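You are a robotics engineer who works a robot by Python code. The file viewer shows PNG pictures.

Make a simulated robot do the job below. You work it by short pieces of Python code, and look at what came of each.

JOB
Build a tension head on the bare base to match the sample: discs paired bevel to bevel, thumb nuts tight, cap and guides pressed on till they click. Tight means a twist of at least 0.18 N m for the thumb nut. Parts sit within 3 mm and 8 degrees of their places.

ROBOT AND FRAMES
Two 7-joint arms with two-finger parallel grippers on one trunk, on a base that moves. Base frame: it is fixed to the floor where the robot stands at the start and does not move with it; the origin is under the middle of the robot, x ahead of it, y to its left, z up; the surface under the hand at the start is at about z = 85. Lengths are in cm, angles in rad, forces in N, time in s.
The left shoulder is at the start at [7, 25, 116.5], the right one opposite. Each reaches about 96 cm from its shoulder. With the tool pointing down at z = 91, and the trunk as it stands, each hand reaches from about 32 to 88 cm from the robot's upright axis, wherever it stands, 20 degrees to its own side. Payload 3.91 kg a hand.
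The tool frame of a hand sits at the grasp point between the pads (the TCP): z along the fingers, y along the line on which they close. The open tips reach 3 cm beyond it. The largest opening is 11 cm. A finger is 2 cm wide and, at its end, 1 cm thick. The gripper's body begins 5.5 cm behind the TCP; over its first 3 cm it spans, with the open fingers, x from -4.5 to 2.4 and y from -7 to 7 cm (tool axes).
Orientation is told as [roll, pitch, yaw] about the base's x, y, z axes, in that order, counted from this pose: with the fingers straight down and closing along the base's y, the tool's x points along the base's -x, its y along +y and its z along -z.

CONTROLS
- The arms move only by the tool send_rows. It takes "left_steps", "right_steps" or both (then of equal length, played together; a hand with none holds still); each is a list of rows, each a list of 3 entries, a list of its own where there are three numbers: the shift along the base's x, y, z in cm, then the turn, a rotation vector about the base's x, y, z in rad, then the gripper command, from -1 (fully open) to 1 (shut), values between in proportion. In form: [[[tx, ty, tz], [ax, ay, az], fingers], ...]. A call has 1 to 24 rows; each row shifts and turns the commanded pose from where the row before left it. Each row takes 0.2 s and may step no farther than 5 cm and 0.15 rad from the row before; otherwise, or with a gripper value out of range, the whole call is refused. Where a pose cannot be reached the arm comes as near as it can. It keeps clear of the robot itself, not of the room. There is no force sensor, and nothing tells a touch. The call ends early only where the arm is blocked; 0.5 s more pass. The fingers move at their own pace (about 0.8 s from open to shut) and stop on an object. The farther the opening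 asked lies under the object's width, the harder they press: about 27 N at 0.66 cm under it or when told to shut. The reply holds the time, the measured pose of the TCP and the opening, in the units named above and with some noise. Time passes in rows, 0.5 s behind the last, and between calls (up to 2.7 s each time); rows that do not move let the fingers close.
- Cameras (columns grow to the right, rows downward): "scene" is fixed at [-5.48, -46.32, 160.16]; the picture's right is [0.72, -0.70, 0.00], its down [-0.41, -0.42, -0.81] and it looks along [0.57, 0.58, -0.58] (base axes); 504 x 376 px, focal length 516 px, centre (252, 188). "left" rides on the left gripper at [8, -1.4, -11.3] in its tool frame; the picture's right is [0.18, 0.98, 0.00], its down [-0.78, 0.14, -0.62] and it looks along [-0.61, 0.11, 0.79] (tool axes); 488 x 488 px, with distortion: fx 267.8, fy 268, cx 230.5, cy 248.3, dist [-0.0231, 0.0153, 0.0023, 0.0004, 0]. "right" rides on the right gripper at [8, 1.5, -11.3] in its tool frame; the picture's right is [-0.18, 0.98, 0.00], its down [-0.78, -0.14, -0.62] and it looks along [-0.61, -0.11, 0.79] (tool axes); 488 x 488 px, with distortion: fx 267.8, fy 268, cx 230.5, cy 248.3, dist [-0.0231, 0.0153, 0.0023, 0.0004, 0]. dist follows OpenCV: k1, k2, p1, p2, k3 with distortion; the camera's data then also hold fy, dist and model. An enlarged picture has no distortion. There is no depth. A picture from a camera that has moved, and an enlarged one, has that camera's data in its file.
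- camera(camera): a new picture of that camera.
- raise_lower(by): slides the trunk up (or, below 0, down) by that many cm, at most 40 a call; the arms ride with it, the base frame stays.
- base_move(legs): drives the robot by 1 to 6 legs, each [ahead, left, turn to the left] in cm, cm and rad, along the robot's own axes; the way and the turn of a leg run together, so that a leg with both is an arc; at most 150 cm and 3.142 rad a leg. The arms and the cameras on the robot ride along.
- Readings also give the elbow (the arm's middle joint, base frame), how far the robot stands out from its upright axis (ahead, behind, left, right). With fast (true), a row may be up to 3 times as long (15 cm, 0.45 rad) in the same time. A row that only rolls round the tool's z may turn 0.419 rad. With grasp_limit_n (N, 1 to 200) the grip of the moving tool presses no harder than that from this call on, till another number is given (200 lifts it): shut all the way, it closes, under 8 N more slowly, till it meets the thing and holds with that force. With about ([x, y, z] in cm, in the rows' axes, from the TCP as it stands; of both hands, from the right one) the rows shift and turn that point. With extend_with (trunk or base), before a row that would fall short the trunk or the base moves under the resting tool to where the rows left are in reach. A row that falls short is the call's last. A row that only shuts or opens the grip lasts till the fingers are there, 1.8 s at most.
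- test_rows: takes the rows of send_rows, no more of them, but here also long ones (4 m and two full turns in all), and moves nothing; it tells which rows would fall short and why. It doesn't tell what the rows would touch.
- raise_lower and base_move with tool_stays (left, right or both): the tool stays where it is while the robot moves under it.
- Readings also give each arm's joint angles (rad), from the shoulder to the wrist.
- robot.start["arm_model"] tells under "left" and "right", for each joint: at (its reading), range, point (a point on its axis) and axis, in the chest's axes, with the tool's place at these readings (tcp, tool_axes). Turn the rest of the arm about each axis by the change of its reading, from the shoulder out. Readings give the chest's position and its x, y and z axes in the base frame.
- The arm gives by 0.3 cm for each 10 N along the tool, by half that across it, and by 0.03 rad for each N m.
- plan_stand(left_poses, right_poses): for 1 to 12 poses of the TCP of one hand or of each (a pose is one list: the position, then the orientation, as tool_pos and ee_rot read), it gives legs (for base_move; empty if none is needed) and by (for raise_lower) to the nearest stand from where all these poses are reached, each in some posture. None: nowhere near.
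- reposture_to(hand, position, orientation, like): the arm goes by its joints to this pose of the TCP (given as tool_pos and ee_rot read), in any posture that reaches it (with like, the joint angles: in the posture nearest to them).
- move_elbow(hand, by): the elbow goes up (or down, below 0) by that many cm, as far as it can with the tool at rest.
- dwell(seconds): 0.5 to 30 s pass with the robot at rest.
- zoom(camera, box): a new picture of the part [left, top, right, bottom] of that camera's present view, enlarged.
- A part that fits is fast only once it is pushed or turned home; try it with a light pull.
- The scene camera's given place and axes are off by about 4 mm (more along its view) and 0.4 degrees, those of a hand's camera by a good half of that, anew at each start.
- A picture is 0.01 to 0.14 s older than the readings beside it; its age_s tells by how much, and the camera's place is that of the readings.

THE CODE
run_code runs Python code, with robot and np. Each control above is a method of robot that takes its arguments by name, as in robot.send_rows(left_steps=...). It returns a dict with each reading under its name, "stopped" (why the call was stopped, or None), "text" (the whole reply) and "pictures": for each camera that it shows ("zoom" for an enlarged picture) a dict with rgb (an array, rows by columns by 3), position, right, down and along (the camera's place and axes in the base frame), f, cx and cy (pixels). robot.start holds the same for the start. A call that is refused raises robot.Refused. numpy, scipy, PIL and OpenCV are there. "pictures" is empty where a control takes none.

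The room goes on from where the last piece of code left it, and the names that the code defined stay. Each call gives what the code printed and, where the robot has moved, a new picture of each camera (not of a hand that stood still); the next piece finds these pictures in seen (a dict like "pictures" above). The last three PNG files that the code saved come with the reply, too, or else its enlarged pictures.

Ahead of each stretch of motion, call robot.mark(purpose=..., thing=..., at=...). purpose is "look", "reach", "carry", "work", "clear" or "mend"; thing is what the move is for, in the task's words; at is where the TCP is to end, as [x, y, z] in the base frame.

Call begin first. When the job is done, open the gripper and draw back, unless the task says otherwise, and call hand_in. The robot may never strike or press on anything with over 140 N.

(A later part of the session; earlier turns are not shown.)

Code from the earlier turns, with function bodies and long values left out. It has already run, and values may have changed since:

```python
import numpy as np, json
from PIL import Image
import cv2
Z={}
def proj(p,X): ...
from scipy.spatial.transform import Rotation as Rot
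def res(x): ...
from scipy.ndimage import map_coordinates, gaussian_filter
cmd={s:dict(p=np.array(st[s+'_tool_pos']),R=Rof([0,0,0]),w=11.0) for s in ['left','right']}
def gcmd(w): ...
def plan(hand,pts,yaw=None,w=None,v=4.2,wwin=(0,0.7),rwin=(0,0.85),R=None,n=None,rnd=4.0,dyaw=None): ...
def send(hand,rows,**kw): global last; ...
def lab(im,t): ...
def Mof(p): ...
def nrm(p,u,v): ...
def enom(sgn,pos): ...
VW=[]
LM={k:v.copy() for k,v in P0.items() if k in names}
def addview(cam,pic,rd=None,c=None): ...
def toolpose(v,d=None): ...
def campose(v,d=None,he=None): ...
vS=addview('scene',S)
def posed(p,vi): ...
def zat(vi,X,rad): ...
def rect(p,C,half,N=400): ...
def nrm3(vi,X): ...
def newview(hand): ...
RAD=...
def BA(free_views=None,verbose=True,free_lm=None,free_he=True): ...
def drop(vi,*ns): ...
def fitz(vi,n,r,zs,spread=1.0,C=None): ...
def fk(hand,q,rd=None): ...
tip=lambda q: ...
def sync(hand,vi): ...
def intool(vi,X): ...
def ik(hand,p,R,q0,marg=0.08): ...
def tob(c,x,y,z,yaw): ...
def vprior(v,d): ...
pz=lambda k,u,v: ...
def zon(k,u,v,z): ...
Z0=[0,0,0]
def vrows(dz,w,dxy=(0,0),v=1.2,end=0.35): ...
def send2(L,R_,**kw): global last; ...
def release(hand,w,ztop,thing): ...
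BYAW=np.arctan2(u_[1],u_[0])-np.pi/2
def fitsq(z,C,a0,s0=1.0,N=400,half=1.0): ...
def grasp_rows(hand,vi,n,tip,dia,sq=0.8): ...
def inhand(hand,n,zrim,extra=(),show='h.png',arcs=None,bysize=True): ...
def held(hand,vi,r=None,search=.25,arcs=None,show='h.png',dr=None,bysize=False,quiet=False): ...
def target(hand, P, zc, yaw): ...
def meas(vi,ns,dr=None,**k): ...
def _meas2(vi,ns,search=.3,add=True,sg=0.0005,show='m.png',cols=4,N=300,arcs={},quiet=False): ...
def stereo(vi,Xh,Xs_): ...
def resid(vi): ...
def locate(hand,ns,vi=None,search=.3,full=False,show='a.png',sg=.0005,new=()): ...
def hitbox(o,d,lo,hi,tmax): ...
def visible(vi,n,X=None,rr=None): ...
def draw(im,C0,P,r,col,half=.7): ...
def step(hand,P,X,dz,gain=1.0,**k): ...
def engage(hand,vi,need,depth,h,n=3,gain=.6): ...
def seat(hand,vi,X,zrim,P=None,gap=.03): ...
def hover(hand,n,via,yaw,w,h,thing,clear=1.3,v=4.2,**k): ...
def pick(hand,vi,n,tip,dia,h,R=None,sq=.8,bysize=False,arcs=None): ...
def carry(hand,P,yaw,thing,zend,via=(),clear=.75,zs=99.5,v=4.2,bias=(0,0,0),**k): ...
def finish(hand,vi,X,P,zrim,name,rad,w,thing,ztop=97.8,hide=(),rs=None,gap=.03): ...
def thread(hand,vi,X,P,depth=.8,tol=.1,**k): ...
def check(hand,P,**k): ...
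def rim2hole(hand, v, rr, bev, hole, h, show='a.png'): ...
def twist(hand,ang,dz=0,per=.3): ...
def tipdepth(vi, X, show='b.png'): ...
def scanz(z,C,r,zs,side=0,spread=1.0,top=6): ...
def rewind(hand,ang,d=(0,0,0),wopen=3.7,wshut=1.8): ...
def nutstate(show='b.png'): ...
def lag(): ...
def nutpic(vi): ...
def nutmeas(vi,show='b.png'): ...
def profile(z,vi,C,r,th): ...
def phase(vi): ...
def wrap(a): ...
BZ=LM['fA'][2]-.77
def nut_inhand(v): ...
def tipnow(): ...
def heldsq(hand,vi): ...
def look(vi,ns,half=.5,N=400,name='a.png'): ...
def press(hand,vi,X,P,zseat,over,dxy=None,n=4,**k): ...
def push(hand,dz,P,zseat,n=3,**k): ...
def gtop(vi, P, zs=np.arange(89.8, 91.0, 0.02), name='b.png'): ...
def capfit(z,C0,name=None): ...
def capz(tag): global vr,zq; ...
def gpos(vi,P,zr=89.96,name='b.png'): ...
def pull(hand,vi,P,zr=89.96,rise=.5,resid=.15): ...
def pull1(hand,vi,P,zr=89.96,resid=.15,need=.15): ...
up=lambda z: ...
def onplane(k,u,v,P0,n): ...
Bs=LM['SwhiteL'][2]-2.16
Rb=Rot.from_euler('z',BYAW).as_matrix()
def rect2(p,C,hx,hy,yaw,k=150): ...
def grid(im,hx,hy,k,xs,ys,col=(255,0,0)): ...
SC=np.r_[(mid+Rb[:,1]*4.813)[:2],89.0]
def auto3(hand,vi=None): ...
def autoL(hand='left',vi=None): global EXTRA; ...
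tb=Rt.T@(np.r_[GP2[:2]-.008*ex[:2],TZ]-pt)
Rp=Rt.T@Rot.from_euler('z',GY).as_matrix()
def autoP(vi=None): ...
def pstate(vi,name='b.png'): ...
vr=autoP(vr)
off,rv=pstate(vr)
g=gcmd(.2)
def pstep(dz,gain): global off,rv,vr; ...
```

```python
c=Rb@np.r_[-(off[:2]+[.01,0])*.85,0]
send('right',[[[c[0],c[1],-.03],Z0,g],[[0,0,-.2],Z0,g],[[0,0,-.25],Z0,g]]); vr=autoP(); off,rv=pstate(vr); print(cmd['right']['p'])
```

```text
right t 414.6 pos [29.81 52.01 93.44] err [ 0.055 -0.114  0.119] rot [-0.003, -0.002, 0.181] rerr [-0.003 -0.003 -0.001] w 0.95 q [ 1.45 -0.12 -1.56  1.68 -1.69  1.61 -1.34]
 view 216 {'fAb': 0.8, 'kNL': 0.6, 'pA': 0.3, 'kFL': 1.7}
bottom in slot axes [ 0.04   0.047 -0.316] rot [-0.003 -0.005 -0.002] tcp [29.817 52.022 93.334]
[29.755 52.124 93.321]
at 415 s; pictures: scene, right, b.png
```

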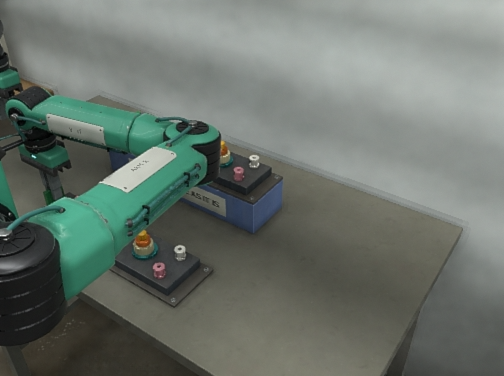

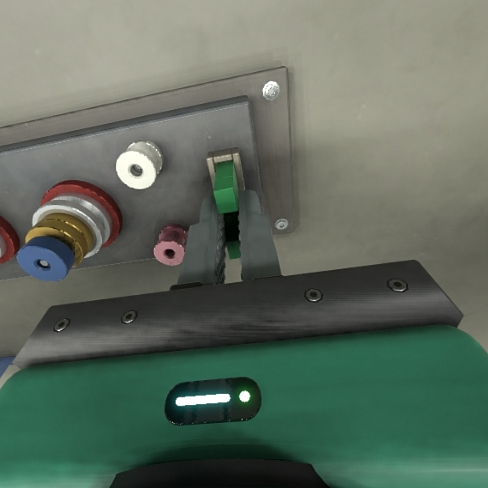

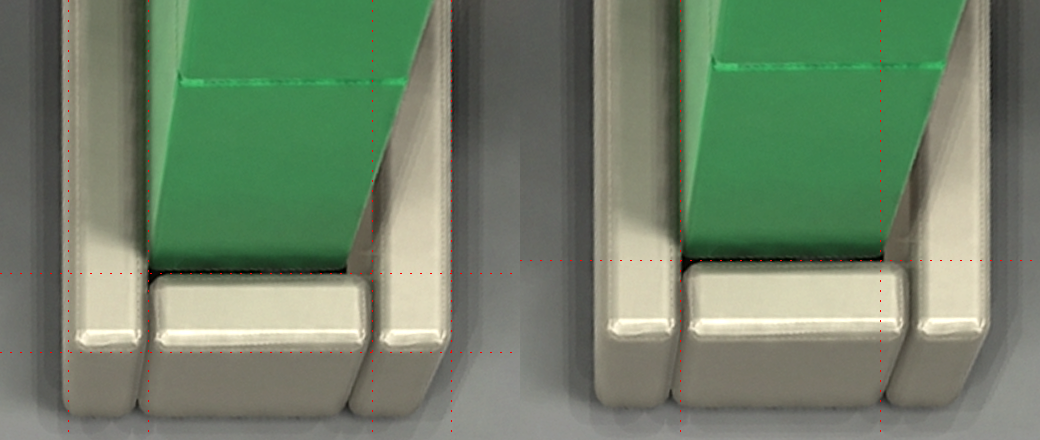

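```python
robot.mark(purpose='work',thing='green guide plate',at=[29.8,52.0,92.45])
def seam(vi):
    # where the plate's near top edge and seam show, in the slot's axes (apparent, at their seated heights)
    z=zat(vi,SC+Rb@[-2.0,0,1.8],1.8); out=[]; ims=[]
    for zz_ in (BZ+2.3,BZ+3.78):
        im=rect2(z,np.r_[(SC+Rb@[-2.2,0,0])[:2],zz_],.8,1.0,BYAW,250); ims.append(grid(np.clip(im*1.4,0,255).astype(np.uint8),.8,1.0,250,[0],[-.5,.5]))
        pr=im[:,170:330,1].astype(float).mean(1); pr=gaussian_filter(pr,1.5)-gaussian_filter(pr,10); i=np.argmax(pr[80:320])+80; out.append(round(.8-(i+.5)/250,3))
    return out,np.hstack(ims)
c=Rb@np.r_[-off[:2]*.6,0]; dz=-(1.2+off[2])-.25
send('right',[[[c[0],c[1],dz/3],Z0,g]]+[[[0,0,dz/3],Z0,g]]*2); vr=autoP(); off,rv=pstate(vr); s1,i1=seam(vr); print(cmd['right']['p'],s1)
send('right',[[[0,0,-.65/3],Z0,g]]*3); vr=autoP(); off,rv=pstate(vr); s2,i2=seam(vr); print(cmd['right']['p'],s2)
Image.fromarray(np.vstack([i1,i2])).save('a.png')
```

```text
right t 415.4 pos [29.88 51.93 92.41] err [ 0.144 -0.162  0.223] rot [0.0, 0.003, 0.182] rerr [-0.001  0.003 -0.   ] w 0.95 q [ 1.44 -0.12 -1.57  1.68 -1.7   1.59 -1.34]
 view 217 {'fAb': 0.7, 'kNL': 0.6, 'pA': 0.2, 'kFL': 1.5}
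bottom in slot axes [ 0.002  0.022 -1.23 ] rot [-0.    -0.001 -0.002] tcp [29.808 51.979 92.421]
[29.736 52.092 92.187] [np.float64(0.01), np.float64(0.014)]
right t 416.3 pos [29.87 51.92 92.4 ] err [ 0.134 -0.172  0.863] rot [0.003, 0.0, 0.182] rerr [ 0.003  0.001 -0.   ] w 0.95 q [ 1.44 -0.12 -1.57  1.68 -1.7   1.59 -1.35]
 view 218 {'fAb': 1.0, 'kNL': 0.8, 'pA': 0.2, 'kFL': 1.5}
bottom in slot axes [ 0.003  0.031 -1.251] rot [ 0.002 -0.002 -0.002] tcp [29.803 51.977 92.4  ]
[29.736 52.092 91.537] [np.float64(-0.002), np.float64(-0.002)]
at 416 s; pictures: scene, right, b.png, a.png
```

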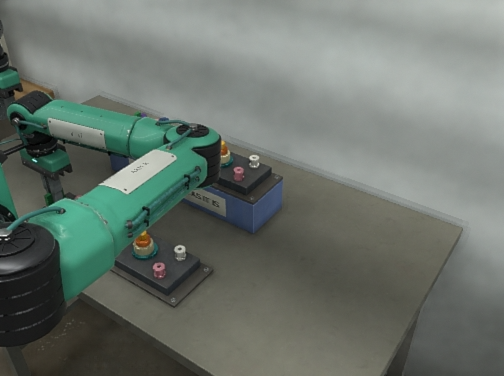

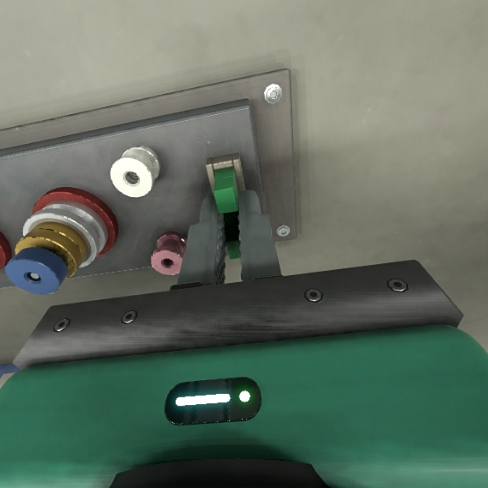

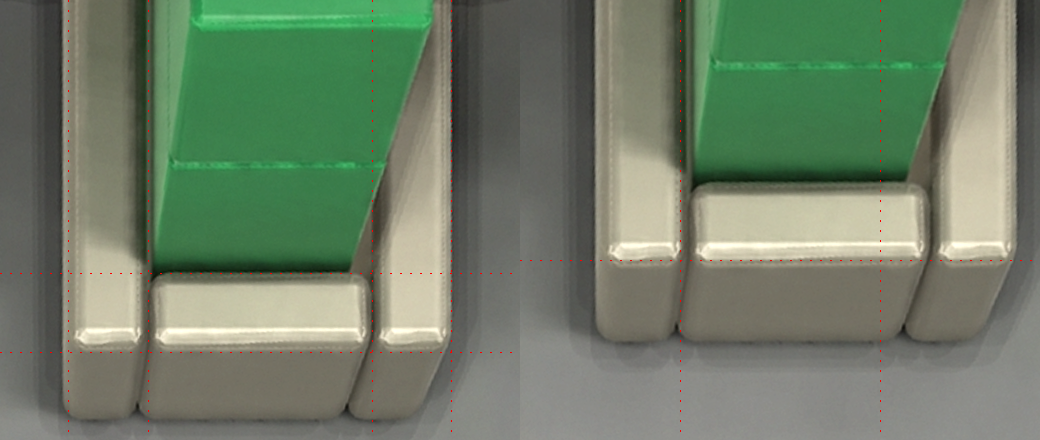

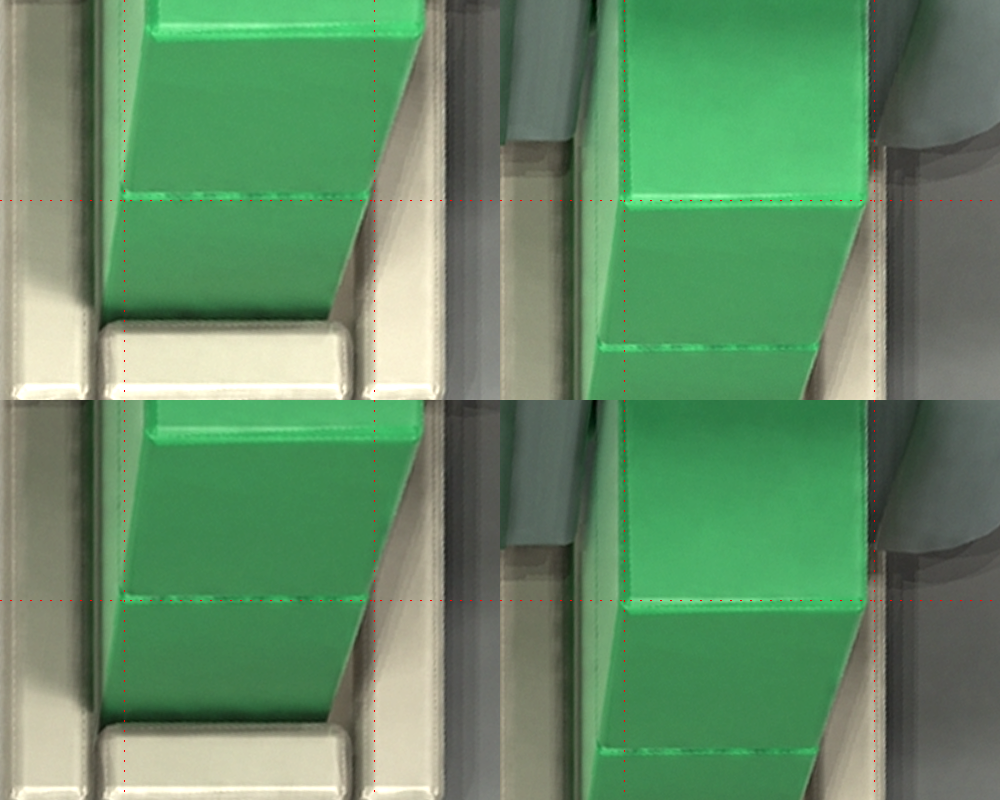

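```python
p0=toolpose(VW[vr])[0].copy(); dz=p0[2]-.15-cmd['right']['p'][2]
send('right',[[[0,0,dz*.55],Z0,g],[[0,0,dz*.45],Z0,g]])
send('right',[[Z0,Z0,g]]*2,grasp_limit_n=1)
vr=autoP(); p0=toolpose(VW[vr])[0].copy(); s1,i1=seam(vr); up_=.4
for i in range(2):
    n_=int(round(up_/.1)); send('right',[[[0,0,up_/n_],Z0,g]]*n_)
    vr=autoP(); p1=toolpose(VW[vr])[0]; s2,i2=seam(vr); print('hand',p1-p0,'seam/top',s1,s2)
    if p1[2]-p0[2]>.15: break
    up_=.2
Image.fromarray(np.vstack([i1,i2])).save('a.png')
```

```text
right t 416.9 pos [29.87 51.92 92.42] err [ 0.134 -0.172  0.17 ] rot [0.001, 0.0, 0.182] rerr [ 0.001  0.    -0.   ] w 0.95 q [ 1.44 -0.12 -1.57  1.68 -1.7   1.59 -1.34]
right t 417.5 pos [29.85 51.85 92.53] err [ 0.114 -0.242  0.28 ] rot [0.0, 0.003, 0.18] rerr [-0.001  0.003 -0.002] w 0.99 q [ 1.44 -0.11 -1.57  1.68 -1.7   1.59 -1.34]
 view 219 {'fAb': 0.8, 'kNL': 0.7, 'pA': 0.3, 'kFL': 1.4}
right t 418.7 pos [29.84 51.97 92.67] err [ 0.104 -0.122  0.02 ] rot [0.0, 0.003, 0.18] rerr [-0.001  0.003 -0.002] w 0.99 q [ 1.44 -0.11 -1.57  1.68 -1.7   1.6  -1.34]
 view 220 {'fAb': 0.8, 'kNL': 0.9, 'pA': 0.5, 'kFL': 1.2}
hand [ 0.017 -0.016  0.228] seam/top [np.float64(0.006), np.float64(0.014)] [np.float64(0.11), np.float64(0.13)]
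at 419 s; pictures: scene, a.png
```

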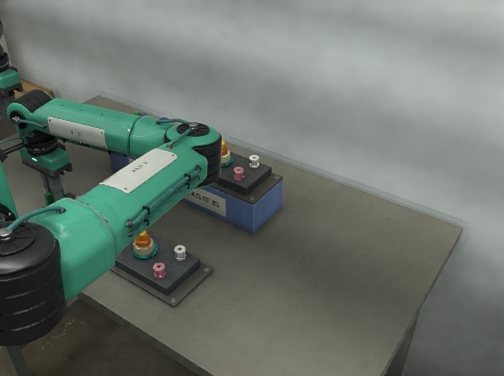

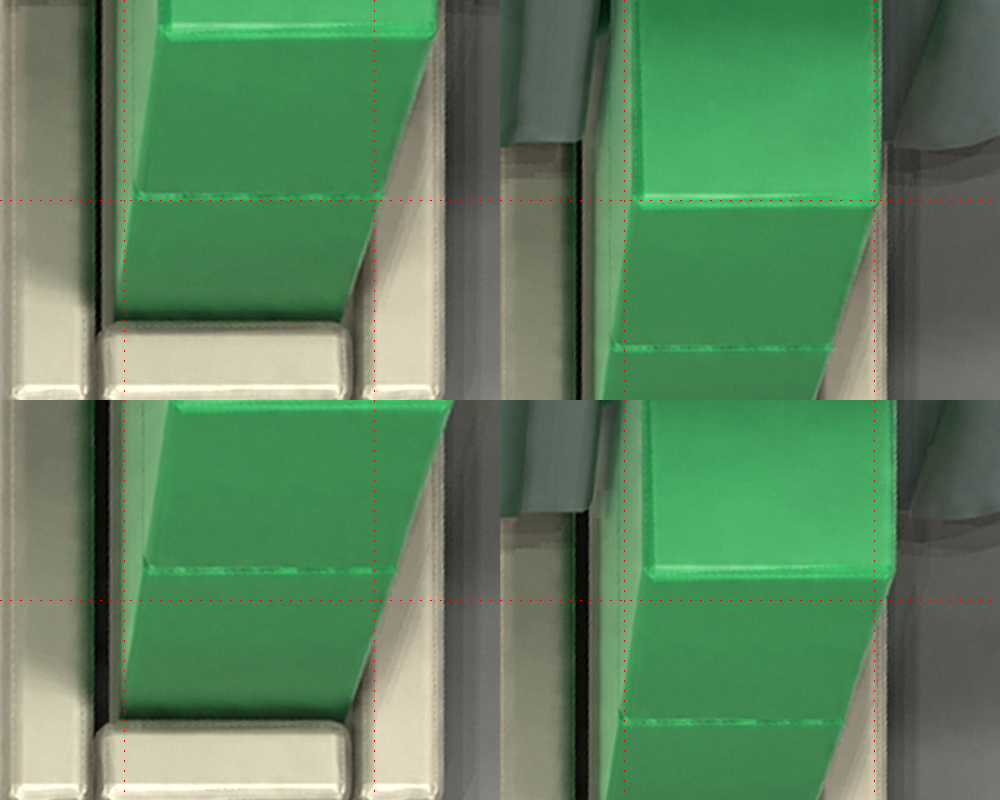

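```python
robot.mark(purpose='mend',thing='green guide plate',at=[29.8,52.0,92.45])
off,rv=pstate(vr); sync('right',vr); c=Rb@np.r_[-off[:2],0]; rise=1.3-off[2]
send('right',[[Z0,Z0,g],[[0,0,rise*.2],Z0,g],[[0,0,rise*.45],Z0,g],[[0,0,rise*.35],Z0,g],[[c[0],c[1],-.5],Z0,g],[[0,0,-.45],Z0,g]],grasp_limit_n=200)
vr=autoP(); off,rv=pstate(vr)
```

```text
bottom in slot axes [ 0.008 -0.065 -1.006] rot [-0.003 -0.    -0.003] tcp [29.831 51.907 92.644]
right t 420.2 pos [29.69 51.89 94.1 ] err [-0.121 -0.079  0.1  ] rot [-0.002, 0.004, 0.181] rerr [-0.003  0.004 -0.001] w 0.96 q [ 1.46 -0.12 -1.55  1.69 -1.67  1.61 -1.34]
 view 221 {'fAb': 0.7, 'kNL': 0.6, 'pA': 0.5, 'kFL': 1.5}
bottom in slot axes [-0.077 -0.034  0.348] rot [-0.003  0.001 -0.002] tcp [29.748 51.926 93.999]
at 420 s; pictures: scene, right, b.png
```

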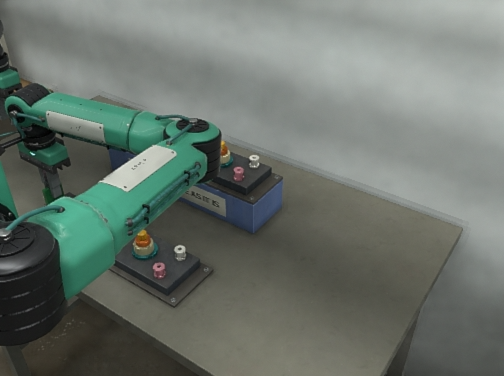

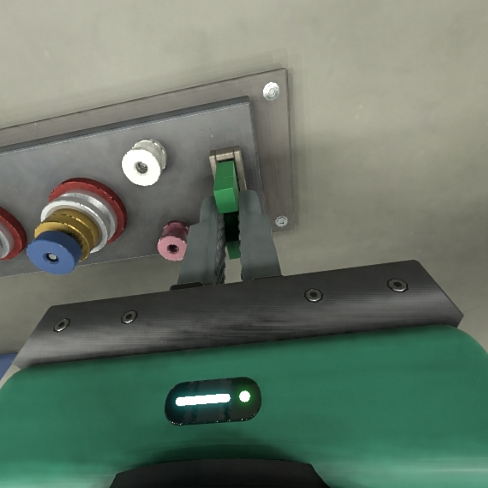

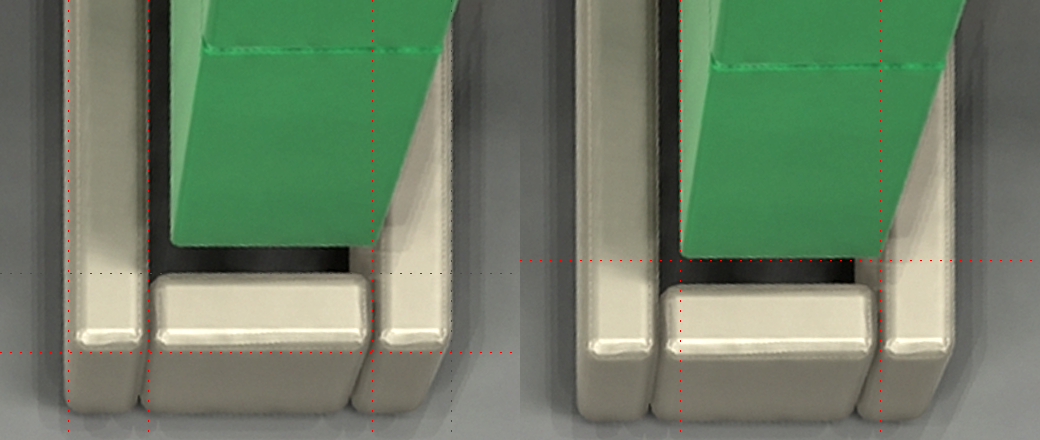

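```python
sync('right',vr); c=Rb@np.r_[-(off[:2]+[.01,0])*.7,0]
send('right',[[[c[0],c[1],-.12],Z0,g],[[0,0,-.28],Z0,g],[[0,0,-.28],Z0,g]]); vr=autoP(); off,rv=pstate(vr); print(cmd['right']['p'])
```

```text
right t 421.1 pos [29.8  51.96 93.48] err [0.01  0.002 0.161] rot [-0.002, 0.004, 0.18] rerr [-0.003  0.004 -0.002] w 0.96 q [ 1.46 -0.12 -1.56  1.68 -1.68  1.6  -1.34]
 view 222 {'fAb': 0.7, 'kNL': 0.5, 'pA': 0.3, 'kFL': 1.5}
bottom in slot axes [ 0.073 -0.031 -0.239] rot [-0.003  0.001 -0.002] tcp [29.894 51.954 93.411]
[29.79  51.958 93.319]
at 421 s; pictures: scene, right, b.png
```

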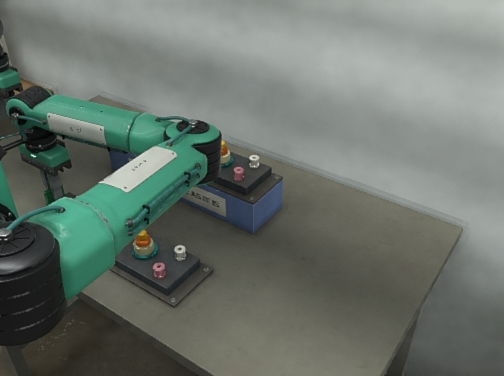

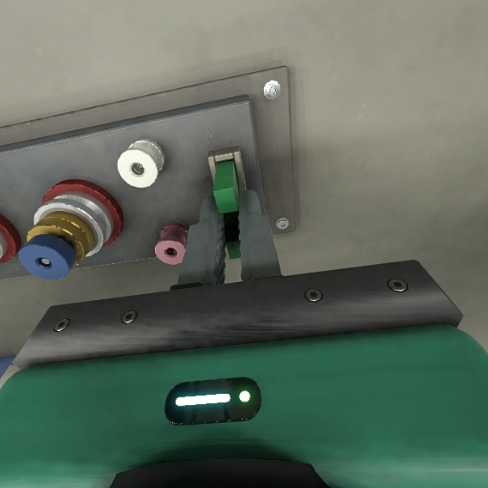

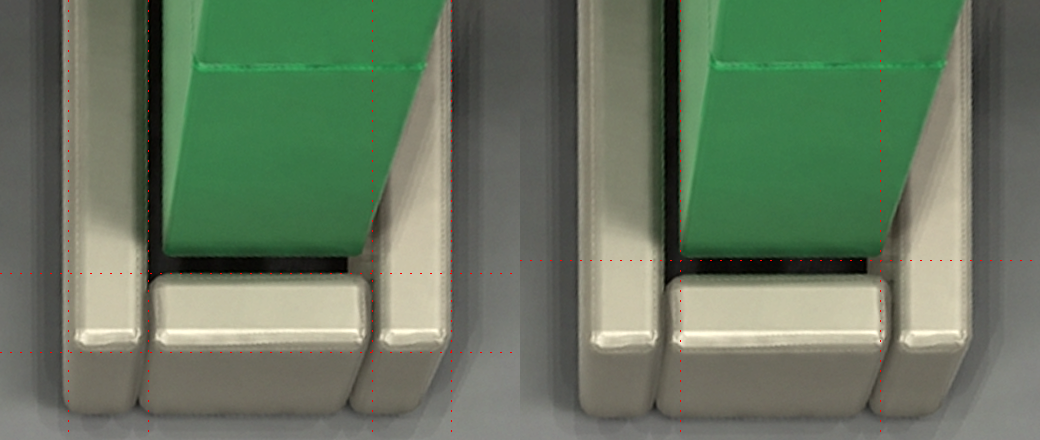

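```python
robot.mark(purpose='work',thing='green guide plate',at=[29.8,52.0,92.4])
c=Rb@np.r_[-off[:2]*.6,0]; dz=-(1.23+off[2])-.15
send('right',[[[c[0],c[1],dz/3],Z0,g]]+[[[0,0,dz/3],Z0,g]]*2+[[Z0,Z0,g]]+[[[0,0,-.26],Z0,g]]*4)
vr=autoP(); off,rv=pstate(vr); s2,i2=seam(vr); print(cmd['right']['p'],s2,'force ~%.0f'%((toolpose(VW[vr])[0][2]-cmd['right']['p'][2])/.03))
Image.fromarray(i2).save('a.png')
```

```text
right t 422.9 pos [29.81 51.99 92.49] err [0.066 0.022 1.352] rot [0.004, -0.001, 0.179] rerr [ 0.004 -0.    -0.003] w 0.96 q [ 1.44 -0.12 -1.58  1.68 -1.7   1.59 -1.35]
 view 223 {'fAb': 0.9, 'kNL': 0.9, 'pA': 0.8, 'kFL': 1.5}
bottom in slot axes [-0.008  0.056 -1.251] rot [ 0.002 -0.002 -0.002] tcp [29.787 52.001 92.399]
[29.744 51.968 91.138] [np.float64(-0.01), np.float64(-0.006)] force ~42
at 423 s; pictures: scene, right, b.png, a.png
```

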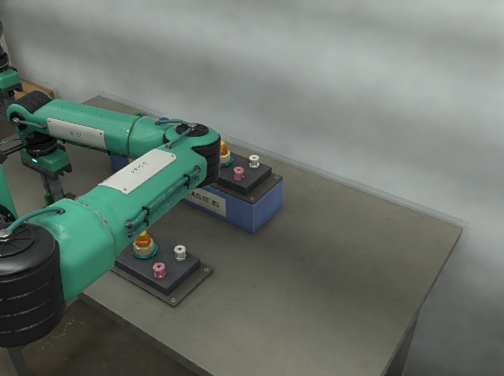

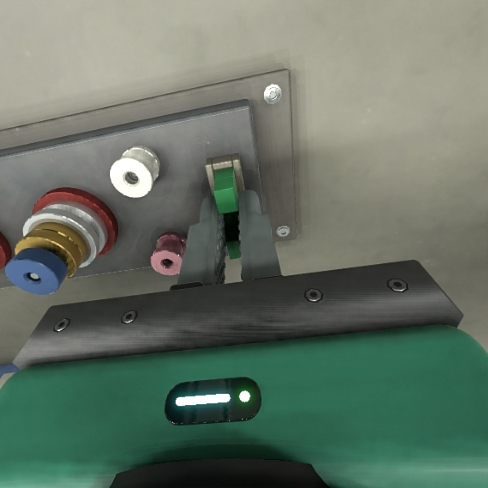

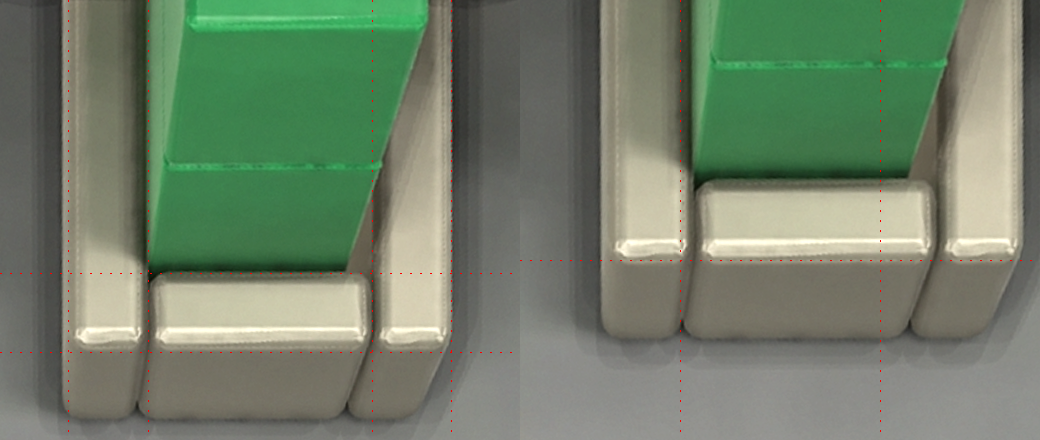

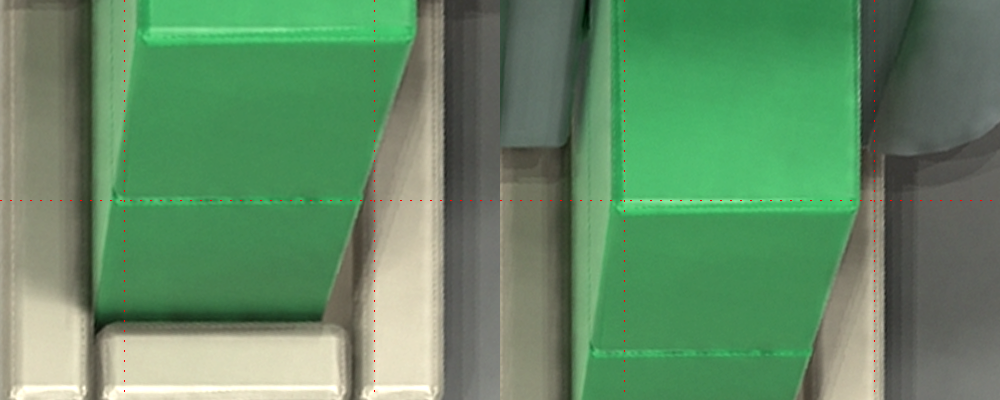

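```python
p0=toolpose(VW[vr])[0].copy(); dz=p0[2]-.17-cmd['right']['p'][2]
send('right',[[[0,0,dz*.4],Z0,g],[[0,0,dz*.35],Z0,g],[[0,0,dz*.25],Z0,g]])
send('right',[[Z0,Z0,g]]*2,grasp_limit_n=1)
vr=autoP(); p0=toolpose(VW[vr])[0].copy(); s1,i1=seam(vr); print(p0,s1)
send('right',[[[0,0,.1],Z0,g]]*3)
vr=autoP(); p1=toolpose(VW[vr])[0]; s2,i2=seam(vr); print('hand',p1-p0,'seam/top',s1,s2)
Image.fromarray(np.vstack([i1,i2])).save('a.png')
```

```text
right t 423.7 pos [29.81 52.01 92.5 ] err [0.066 0.042 0.271] rot [0.0, -0.001, 0.181] rerr [ 0.    -0.001 -0.001] w 0.96 q [ 1.45 -0.12 -1.58  1.68 -1.7   1.59 -1.34]
right t 424.5 pos [29.79 52.   92.48] err [0.046 0.032 0.251] rot [0.0, -0.002, 0.181] rerr [ 0.    -0.002 -0.001] w 1.02 q [ 1.45 -0.12 -1.58  1.68 -1.7   1.59 -1.34]
 view 224 {'fAb': 0.8, 'kNL': 0.7, 'pA': 0.4, 'kFL': 1.7}
[29.765 52.011 92.377] [np.float64(-0.006), np.float64(-0.006)]
right t 425.4 pos [29.59 52.03 92.42] err [-0.154  0.062 -0.109] rot [0.0, -0.002, 0.181] rerr [ 0.    -0.002 -0.001] w 1.02 q [ 1.45 -0.12 -1.58  1.68 -1.7   1.59 -1.34]
 view 225 {'fAb': 1.0, 'kNL': 0.2, 'pA': 0.5}
hand [-0.082 -0.016  0.109] seam/top [np.float64(-0.006), np.float64(-0.006)] [np.float64(-0.01), np.float64(-0.034)]
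at 425 s; pictures: scene, a.png
```

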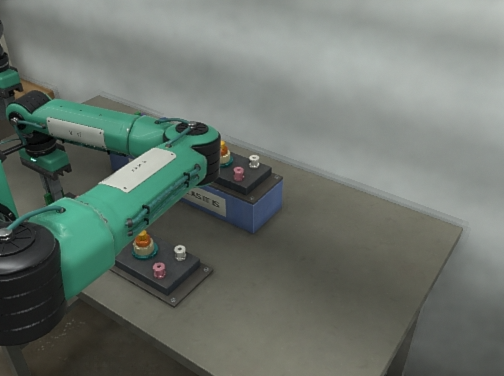

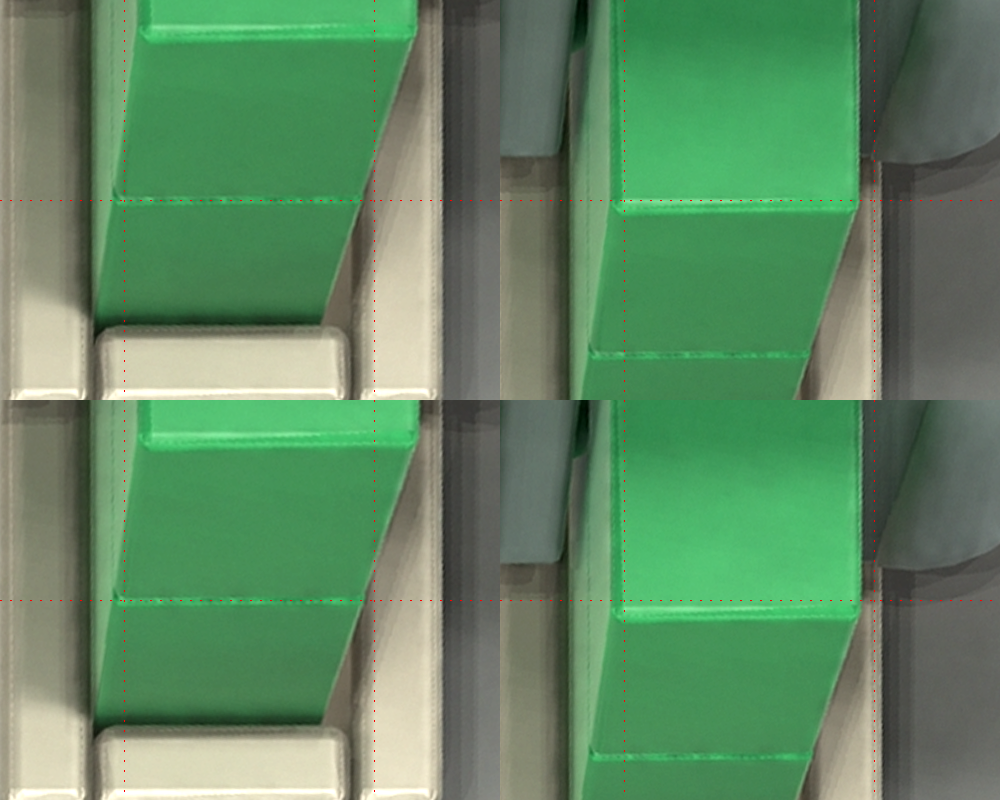

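```python
send('right',[[[0,0,.15],Z0,g]])
vr=autoP(); p2=toolpose(VW[vr])[0]; s3,i3=seam(vr); print('hand',p2-p1,'seam/top',s2,s3)
Image.fromarray(np.vstack([i2,i3])).save('a.png')
```

```text
right t 425.9 pos [29.56 52.06 92.83] err [-0.184  0.092  0.151] rot [-0.002, -0.001, 0.181] rerr [-0.002 -0.001 -0.001] w 1.01 q [ 1.45 -0.12 -1.58  1.68 -1.69  1.59 -1.34]
 view 226 {'fAb': 0.4, 'kNL': 0.6, 'pA': 0.4}
hand [-0.035  0.008  0.168] seam/top [np.float64(-0.01), np.float64(-0.034)] [np.float64(0.014), np.float64(-0.034)]
at 426 s; pictures: scene, a.png
```

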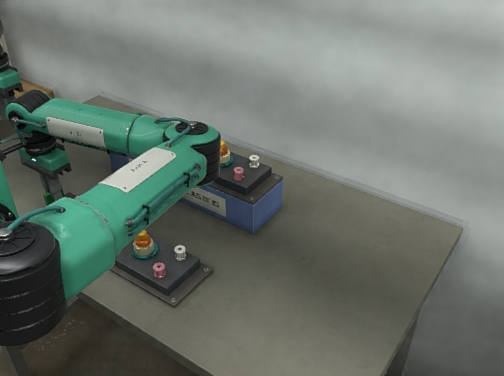

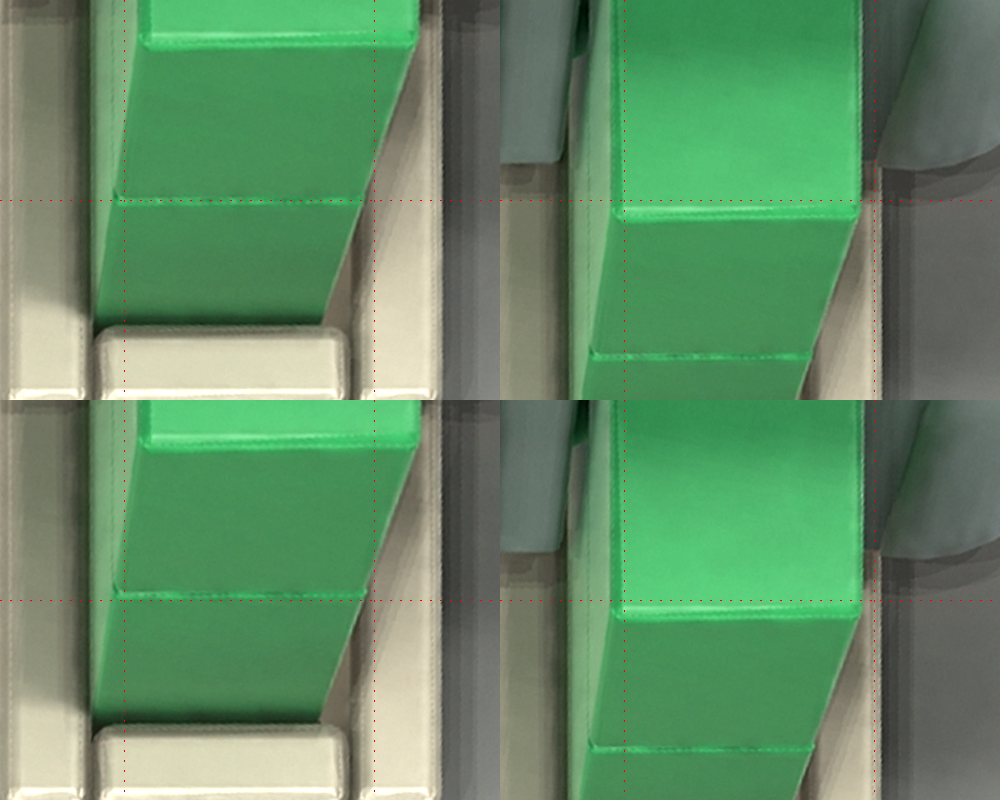

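```python
sync('right',vr); c=Rb@np.r_[.1,-.04,0]
robot.mark(purpose='work',thing='green guide plate',at=[29.8,52.0,92.4])
send('right',[[[c[0],c[1],-.3],Z0,g],[[0,0,-.35],Z0,g],[[0,0,-.35],Z0,g],[Z0,Z0,g],[[0,0,.3],Z0,g],[[0,0,.25],Z0,g]],grasp_limit_n=200)
robot.mark(purpose='clear',thing='green guide plate',at=[29.8,52.0,99.5])
g2=gcmd(2.6); dz=99.5-cmd['right']['p'][2]
send('right',[[Z0,Z0,g2]]+[[[0,0,dz*k],Z0,g2] for k in (.12,.3,.35,.23)])
vr=autoP(); s4,i4=seam(vr); print(s4); Image.fromarray(i4).save('b.png')
z=zat(vr,np.r_[SC[:2],90.0],4.0); Image.fromarray(z['rgb']).resize((976,976),Image.LANCZOS).save('a.png')
```

```text
right t 427.3 pos [29.83 51.95 92.48] err [ 0.076 -0.031  0.276] rot [-0.004, 0.006, 0.18] rerr [-0.005  0.005 -0.002] w 0.95 q [ 1.45 -0.12 -1.58  1.67 -1.69  1.59 -1.35]
right t 429.0 pos [29.7  52.09 99.51] err [-0.054  0.109  0.01 ] rot [0.0, 0.001, 0.18] rerr [-0.     0.001 -0.002] w 2.63 q [ 1.54 -0.13 -1.48  1.68 -1.59  1.67 -1.33]
 view 227 {'fAb': 0.6, 'kNL': 0.1, 'pA': 0.3}
[np.float64(-0.434), np.float64(0.09)]
at 429 s; pictures: scene, right, b.png, a.png
```

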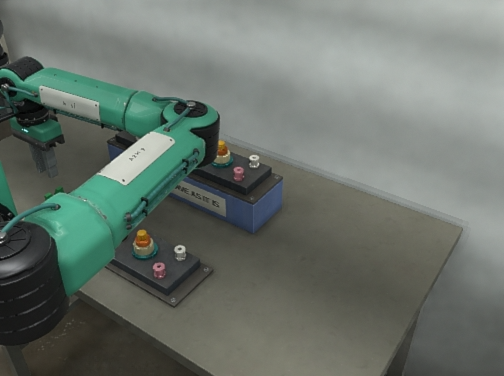

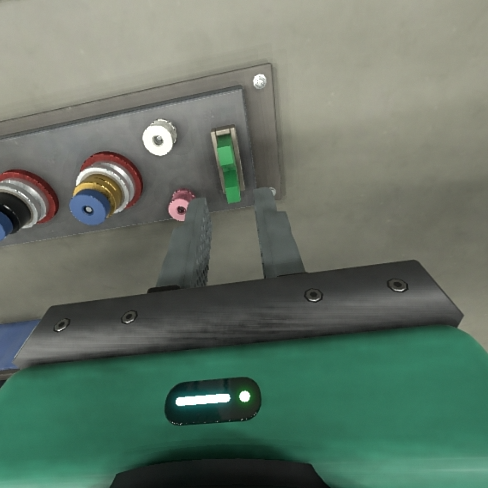

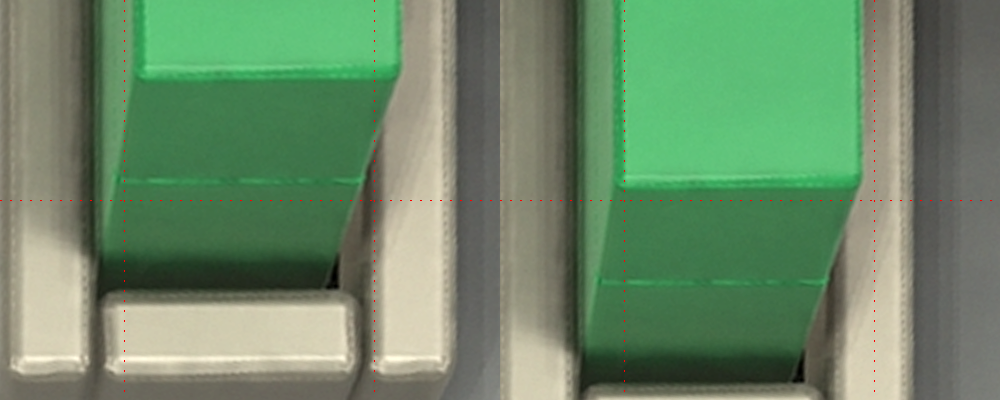

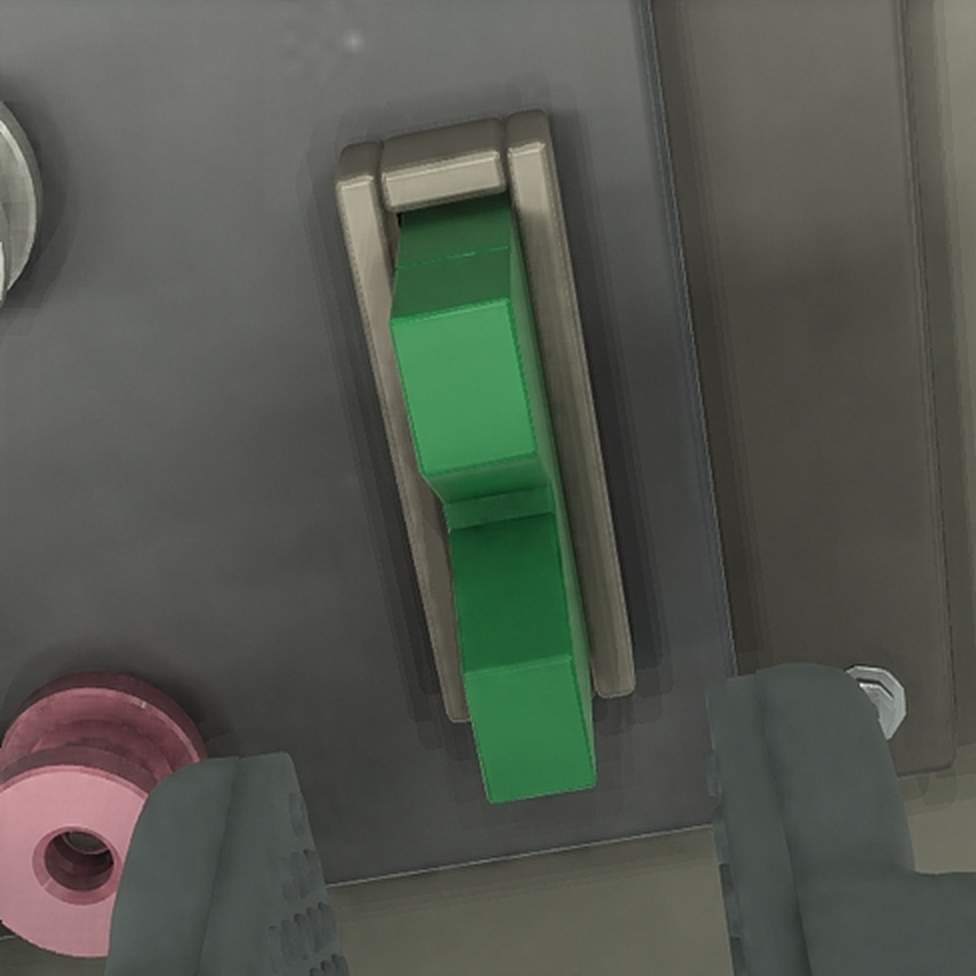

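```python
za=robot.zoom(camera='scene',box=[34,180,82,216])['pictures']['zoom']; za['vi']=vS; Z['pf']=za
zb=robot.zoom(camera='scene',box=[116,220,216,295])['pictures']['zoom']; zb['vi']=vS
q=posed(za,vS); im=up(za).copy()
for x_,z_ in ((-2.2,3.78),(-.9,3.78),(.9,3.78),(2.2,3.78),(-2.2,2.3),(2.2,2.3)):
    for y_ in (-.5,.5):
        uv=proj(q,np.r_[(SC+Rb@[x_+.04,y_,0])[:2],BZ+z_])[0]*2; cv2.circle(im,(int(uv[0]),int(uv[1])),3,(255,0,0),-1)
Image.fromarray(im).save('a.png'); Image.fromarray(up(zb)).save('b.png')
```

```text
at 429 s; pictures: a.png, b.png
```

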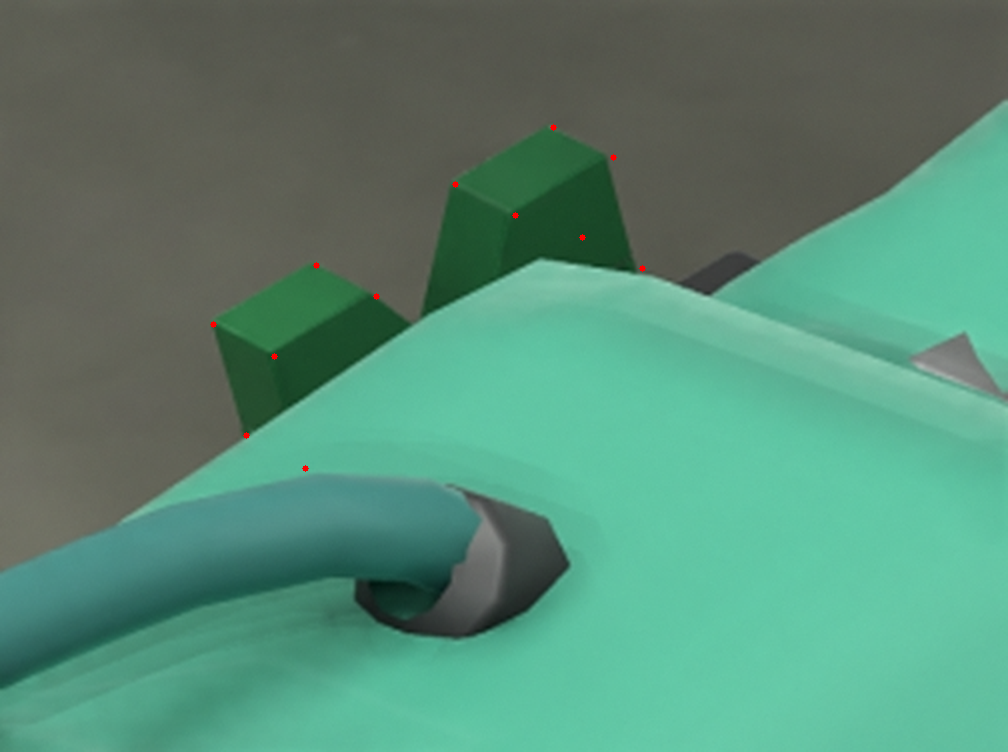

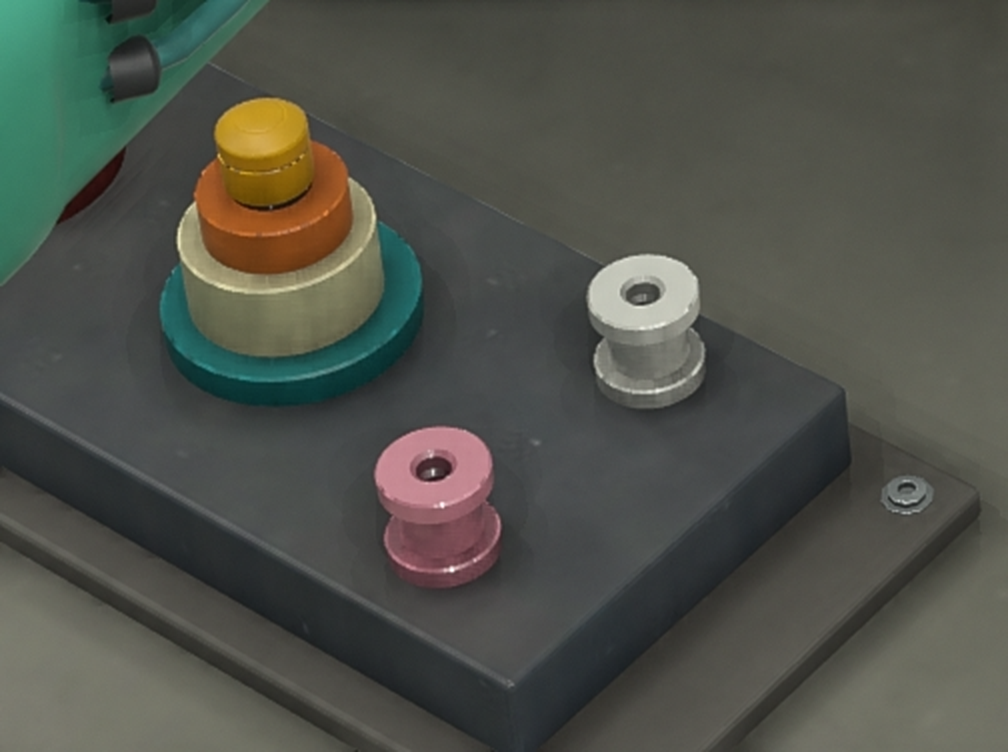

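```python
p=cmd['right']['p']; robot.mark(purpose='clear',thing='tension head',at=[42,-2,106])
rows=plan('right',[[p[0]+.5,p[1]-3,104],[42,-2,106]],yaw=0.0,w=8,v=4.6,rnd=4)
print(robot.test_rows(right_steps=rows)['text'])
send('right',rows)
za=robot.zoom(camera='scene',box=[26,176,142,263])['pictures']['zoom']; za['vi']=vS
zb=robot.zoom(camera='scene',box=[100,92,292,235])['pictures']['zoom']; zb['vi']=vS
Image.fromarray(up(za)).save('a.png'); Image.fromarray(up(zb)).save('b.png')
```

```text
every row is in reach
right t 433.0 pos [ 41.97  -1.87 105.96] err [-0.03  0.13 -0.04] rot [-0.001, 0.002, 0.001] rerr [-0.001  0.002  0.001] w 8.01 q [ 1.55  1.34 -1.27  2.22 -1.4   1.8  -2.07]
at 433 s; pictures: scene, right, a.png, b.png
```

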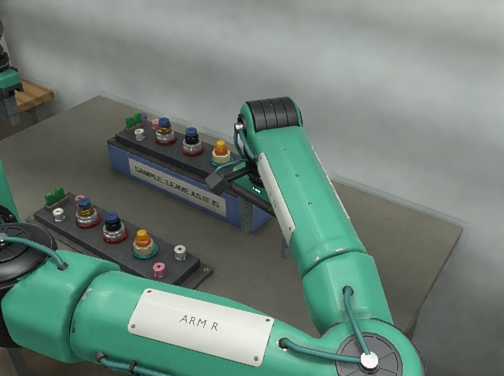

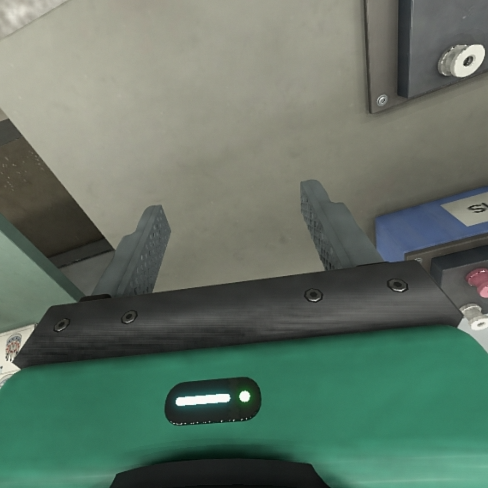

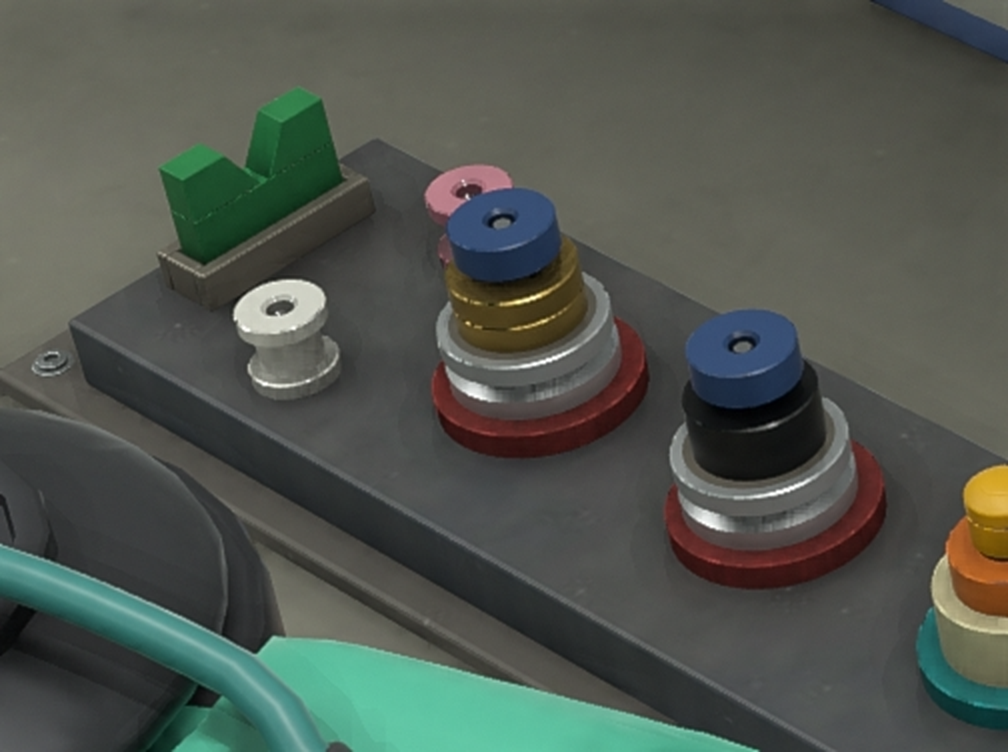

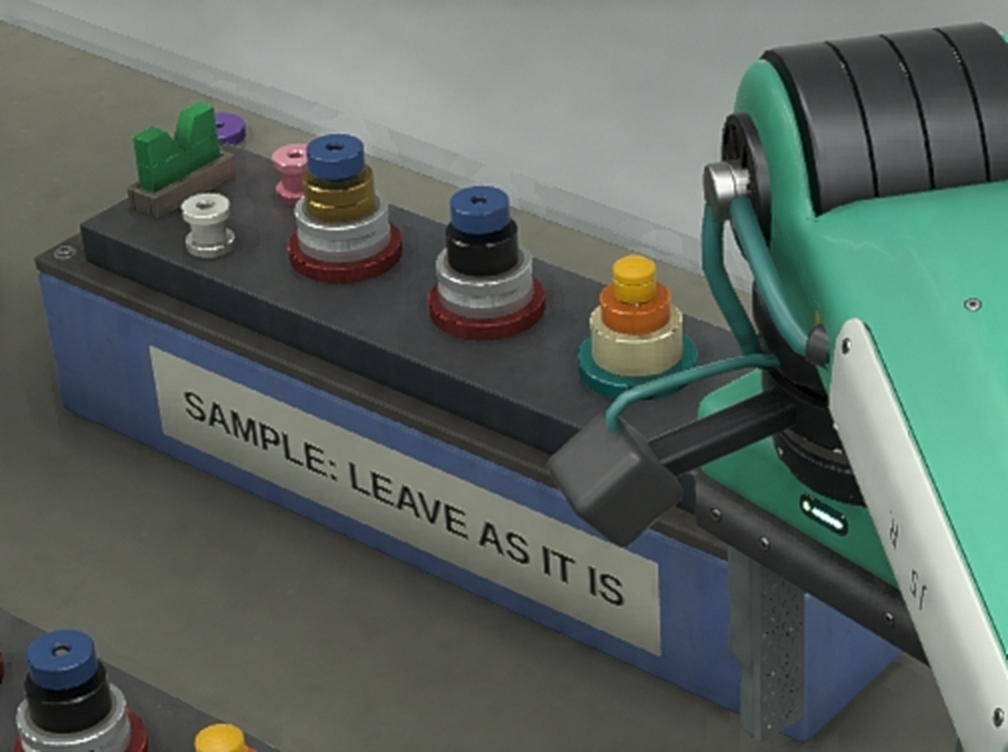

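```python
def zs_at(X,rad=2.2):
    q=posed(VW[vS]['pic'],vS); c=proj(q,np.array(X,float))[0]; s=16
    z=robot.zoom(camera='scene',box=[int(c[0]-s*4/3),int(c[1]-s),int(c[0]+s*4/3),int(c[1]+s)])['pictures']['zoom']; z['vi']=vS; return z
def top(X,r,z0,z1,base):
    z=zs_at(np.r_[X[:2],(z0+z1)/2]); return [round(a-base,2) for a,b in scanz(z,X,r,np.arange(z0,z1,.01),side=1,spread=.8,top=1)]
rn=RAD['nut1']; print(rn,RAD['SnutA'],Bs)
for nm,mine,smp,r,h in (('nut A','pA','SnutA',rn,5.65),('nut B','pB','SnutB',rn,5.65),('cap','pC','Scap',.896,5.3),('white L','nWL','SwhiteL',1.1,2.2)):
    print(nm,'mine',top(LM[mine],r,BZ+h-.45,BZ+h+.45,BZ),'sample',top(LM[smp],r,Bs+h-.45,Bs+h+.45,Bs))
for nm in ('nPL','nPR','nWR'): print(nm,top(LM[nm],1.1,BZ+1.85,BZ+2.6,BZ))
```

```text
Traceback (most recent call last):
  File "code201", line 6, in <module>
    rn=RAD['nut1']; print(rn,RAD['SnutA'],Bs)
                             ~~~^^^^^^^^^
KeyError: 'SnutA'
at 433 s; pictures: none, as the robot has not moved
```

```python
print(rn,Bs,{k:LM[k] for k in ('SnutA','SnutB','Scap','SwhiteL')})
for nm,mine,smp,r,h in (('nut A','pA','SnutA',rn,5.65),('nut B','pB','SnutB',rn,5.65),('cap','pC','Scap',.896,5.3),('white L','nWL','SwhiteL',1.1,2.2)):
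    print(nm,'mine',top(LM[mine],r,BZ+h-.45,BZ+h+.45,BZ),'sample',top(LM[smp],r,Bs+h-.45,Bs+h+.45,Bs))
for nm in ('nPL','nPR','nWR'): print(nm,top(LM[nm],1.1,BZ+1.85,BZ+2.6,BZ))
```

```text
1.3 95.86066943235953 {'SnutA': array([ 57.224,  46.264, 101.499]), 'SnutB': array([ 58.763,  37.927, 101.475]), 'Scap': array([ 60.358,  29.599, 100.922]), 'SwhiteL': array([53.249, 51.357, 98.021])}
nut A mine [np.float64(5.55)] sample [np.float64(5.59)]
nut B mine [np.float64(5.56)] sample [np.float64(5.59)]
cap mine [np.float64(5.15)] sample [np.float64(5.07)]
white L mine [np.float64(2.22)] sample [np.float64(2.16)]
nPL [np.float64(2.21)]
nPR [np.float64(2.2)]
nWR [np.float64(2.19)]
at 433 s; pictures: 2317_zoom.png, 2318_zoom.png, 2319_zoom.png
```

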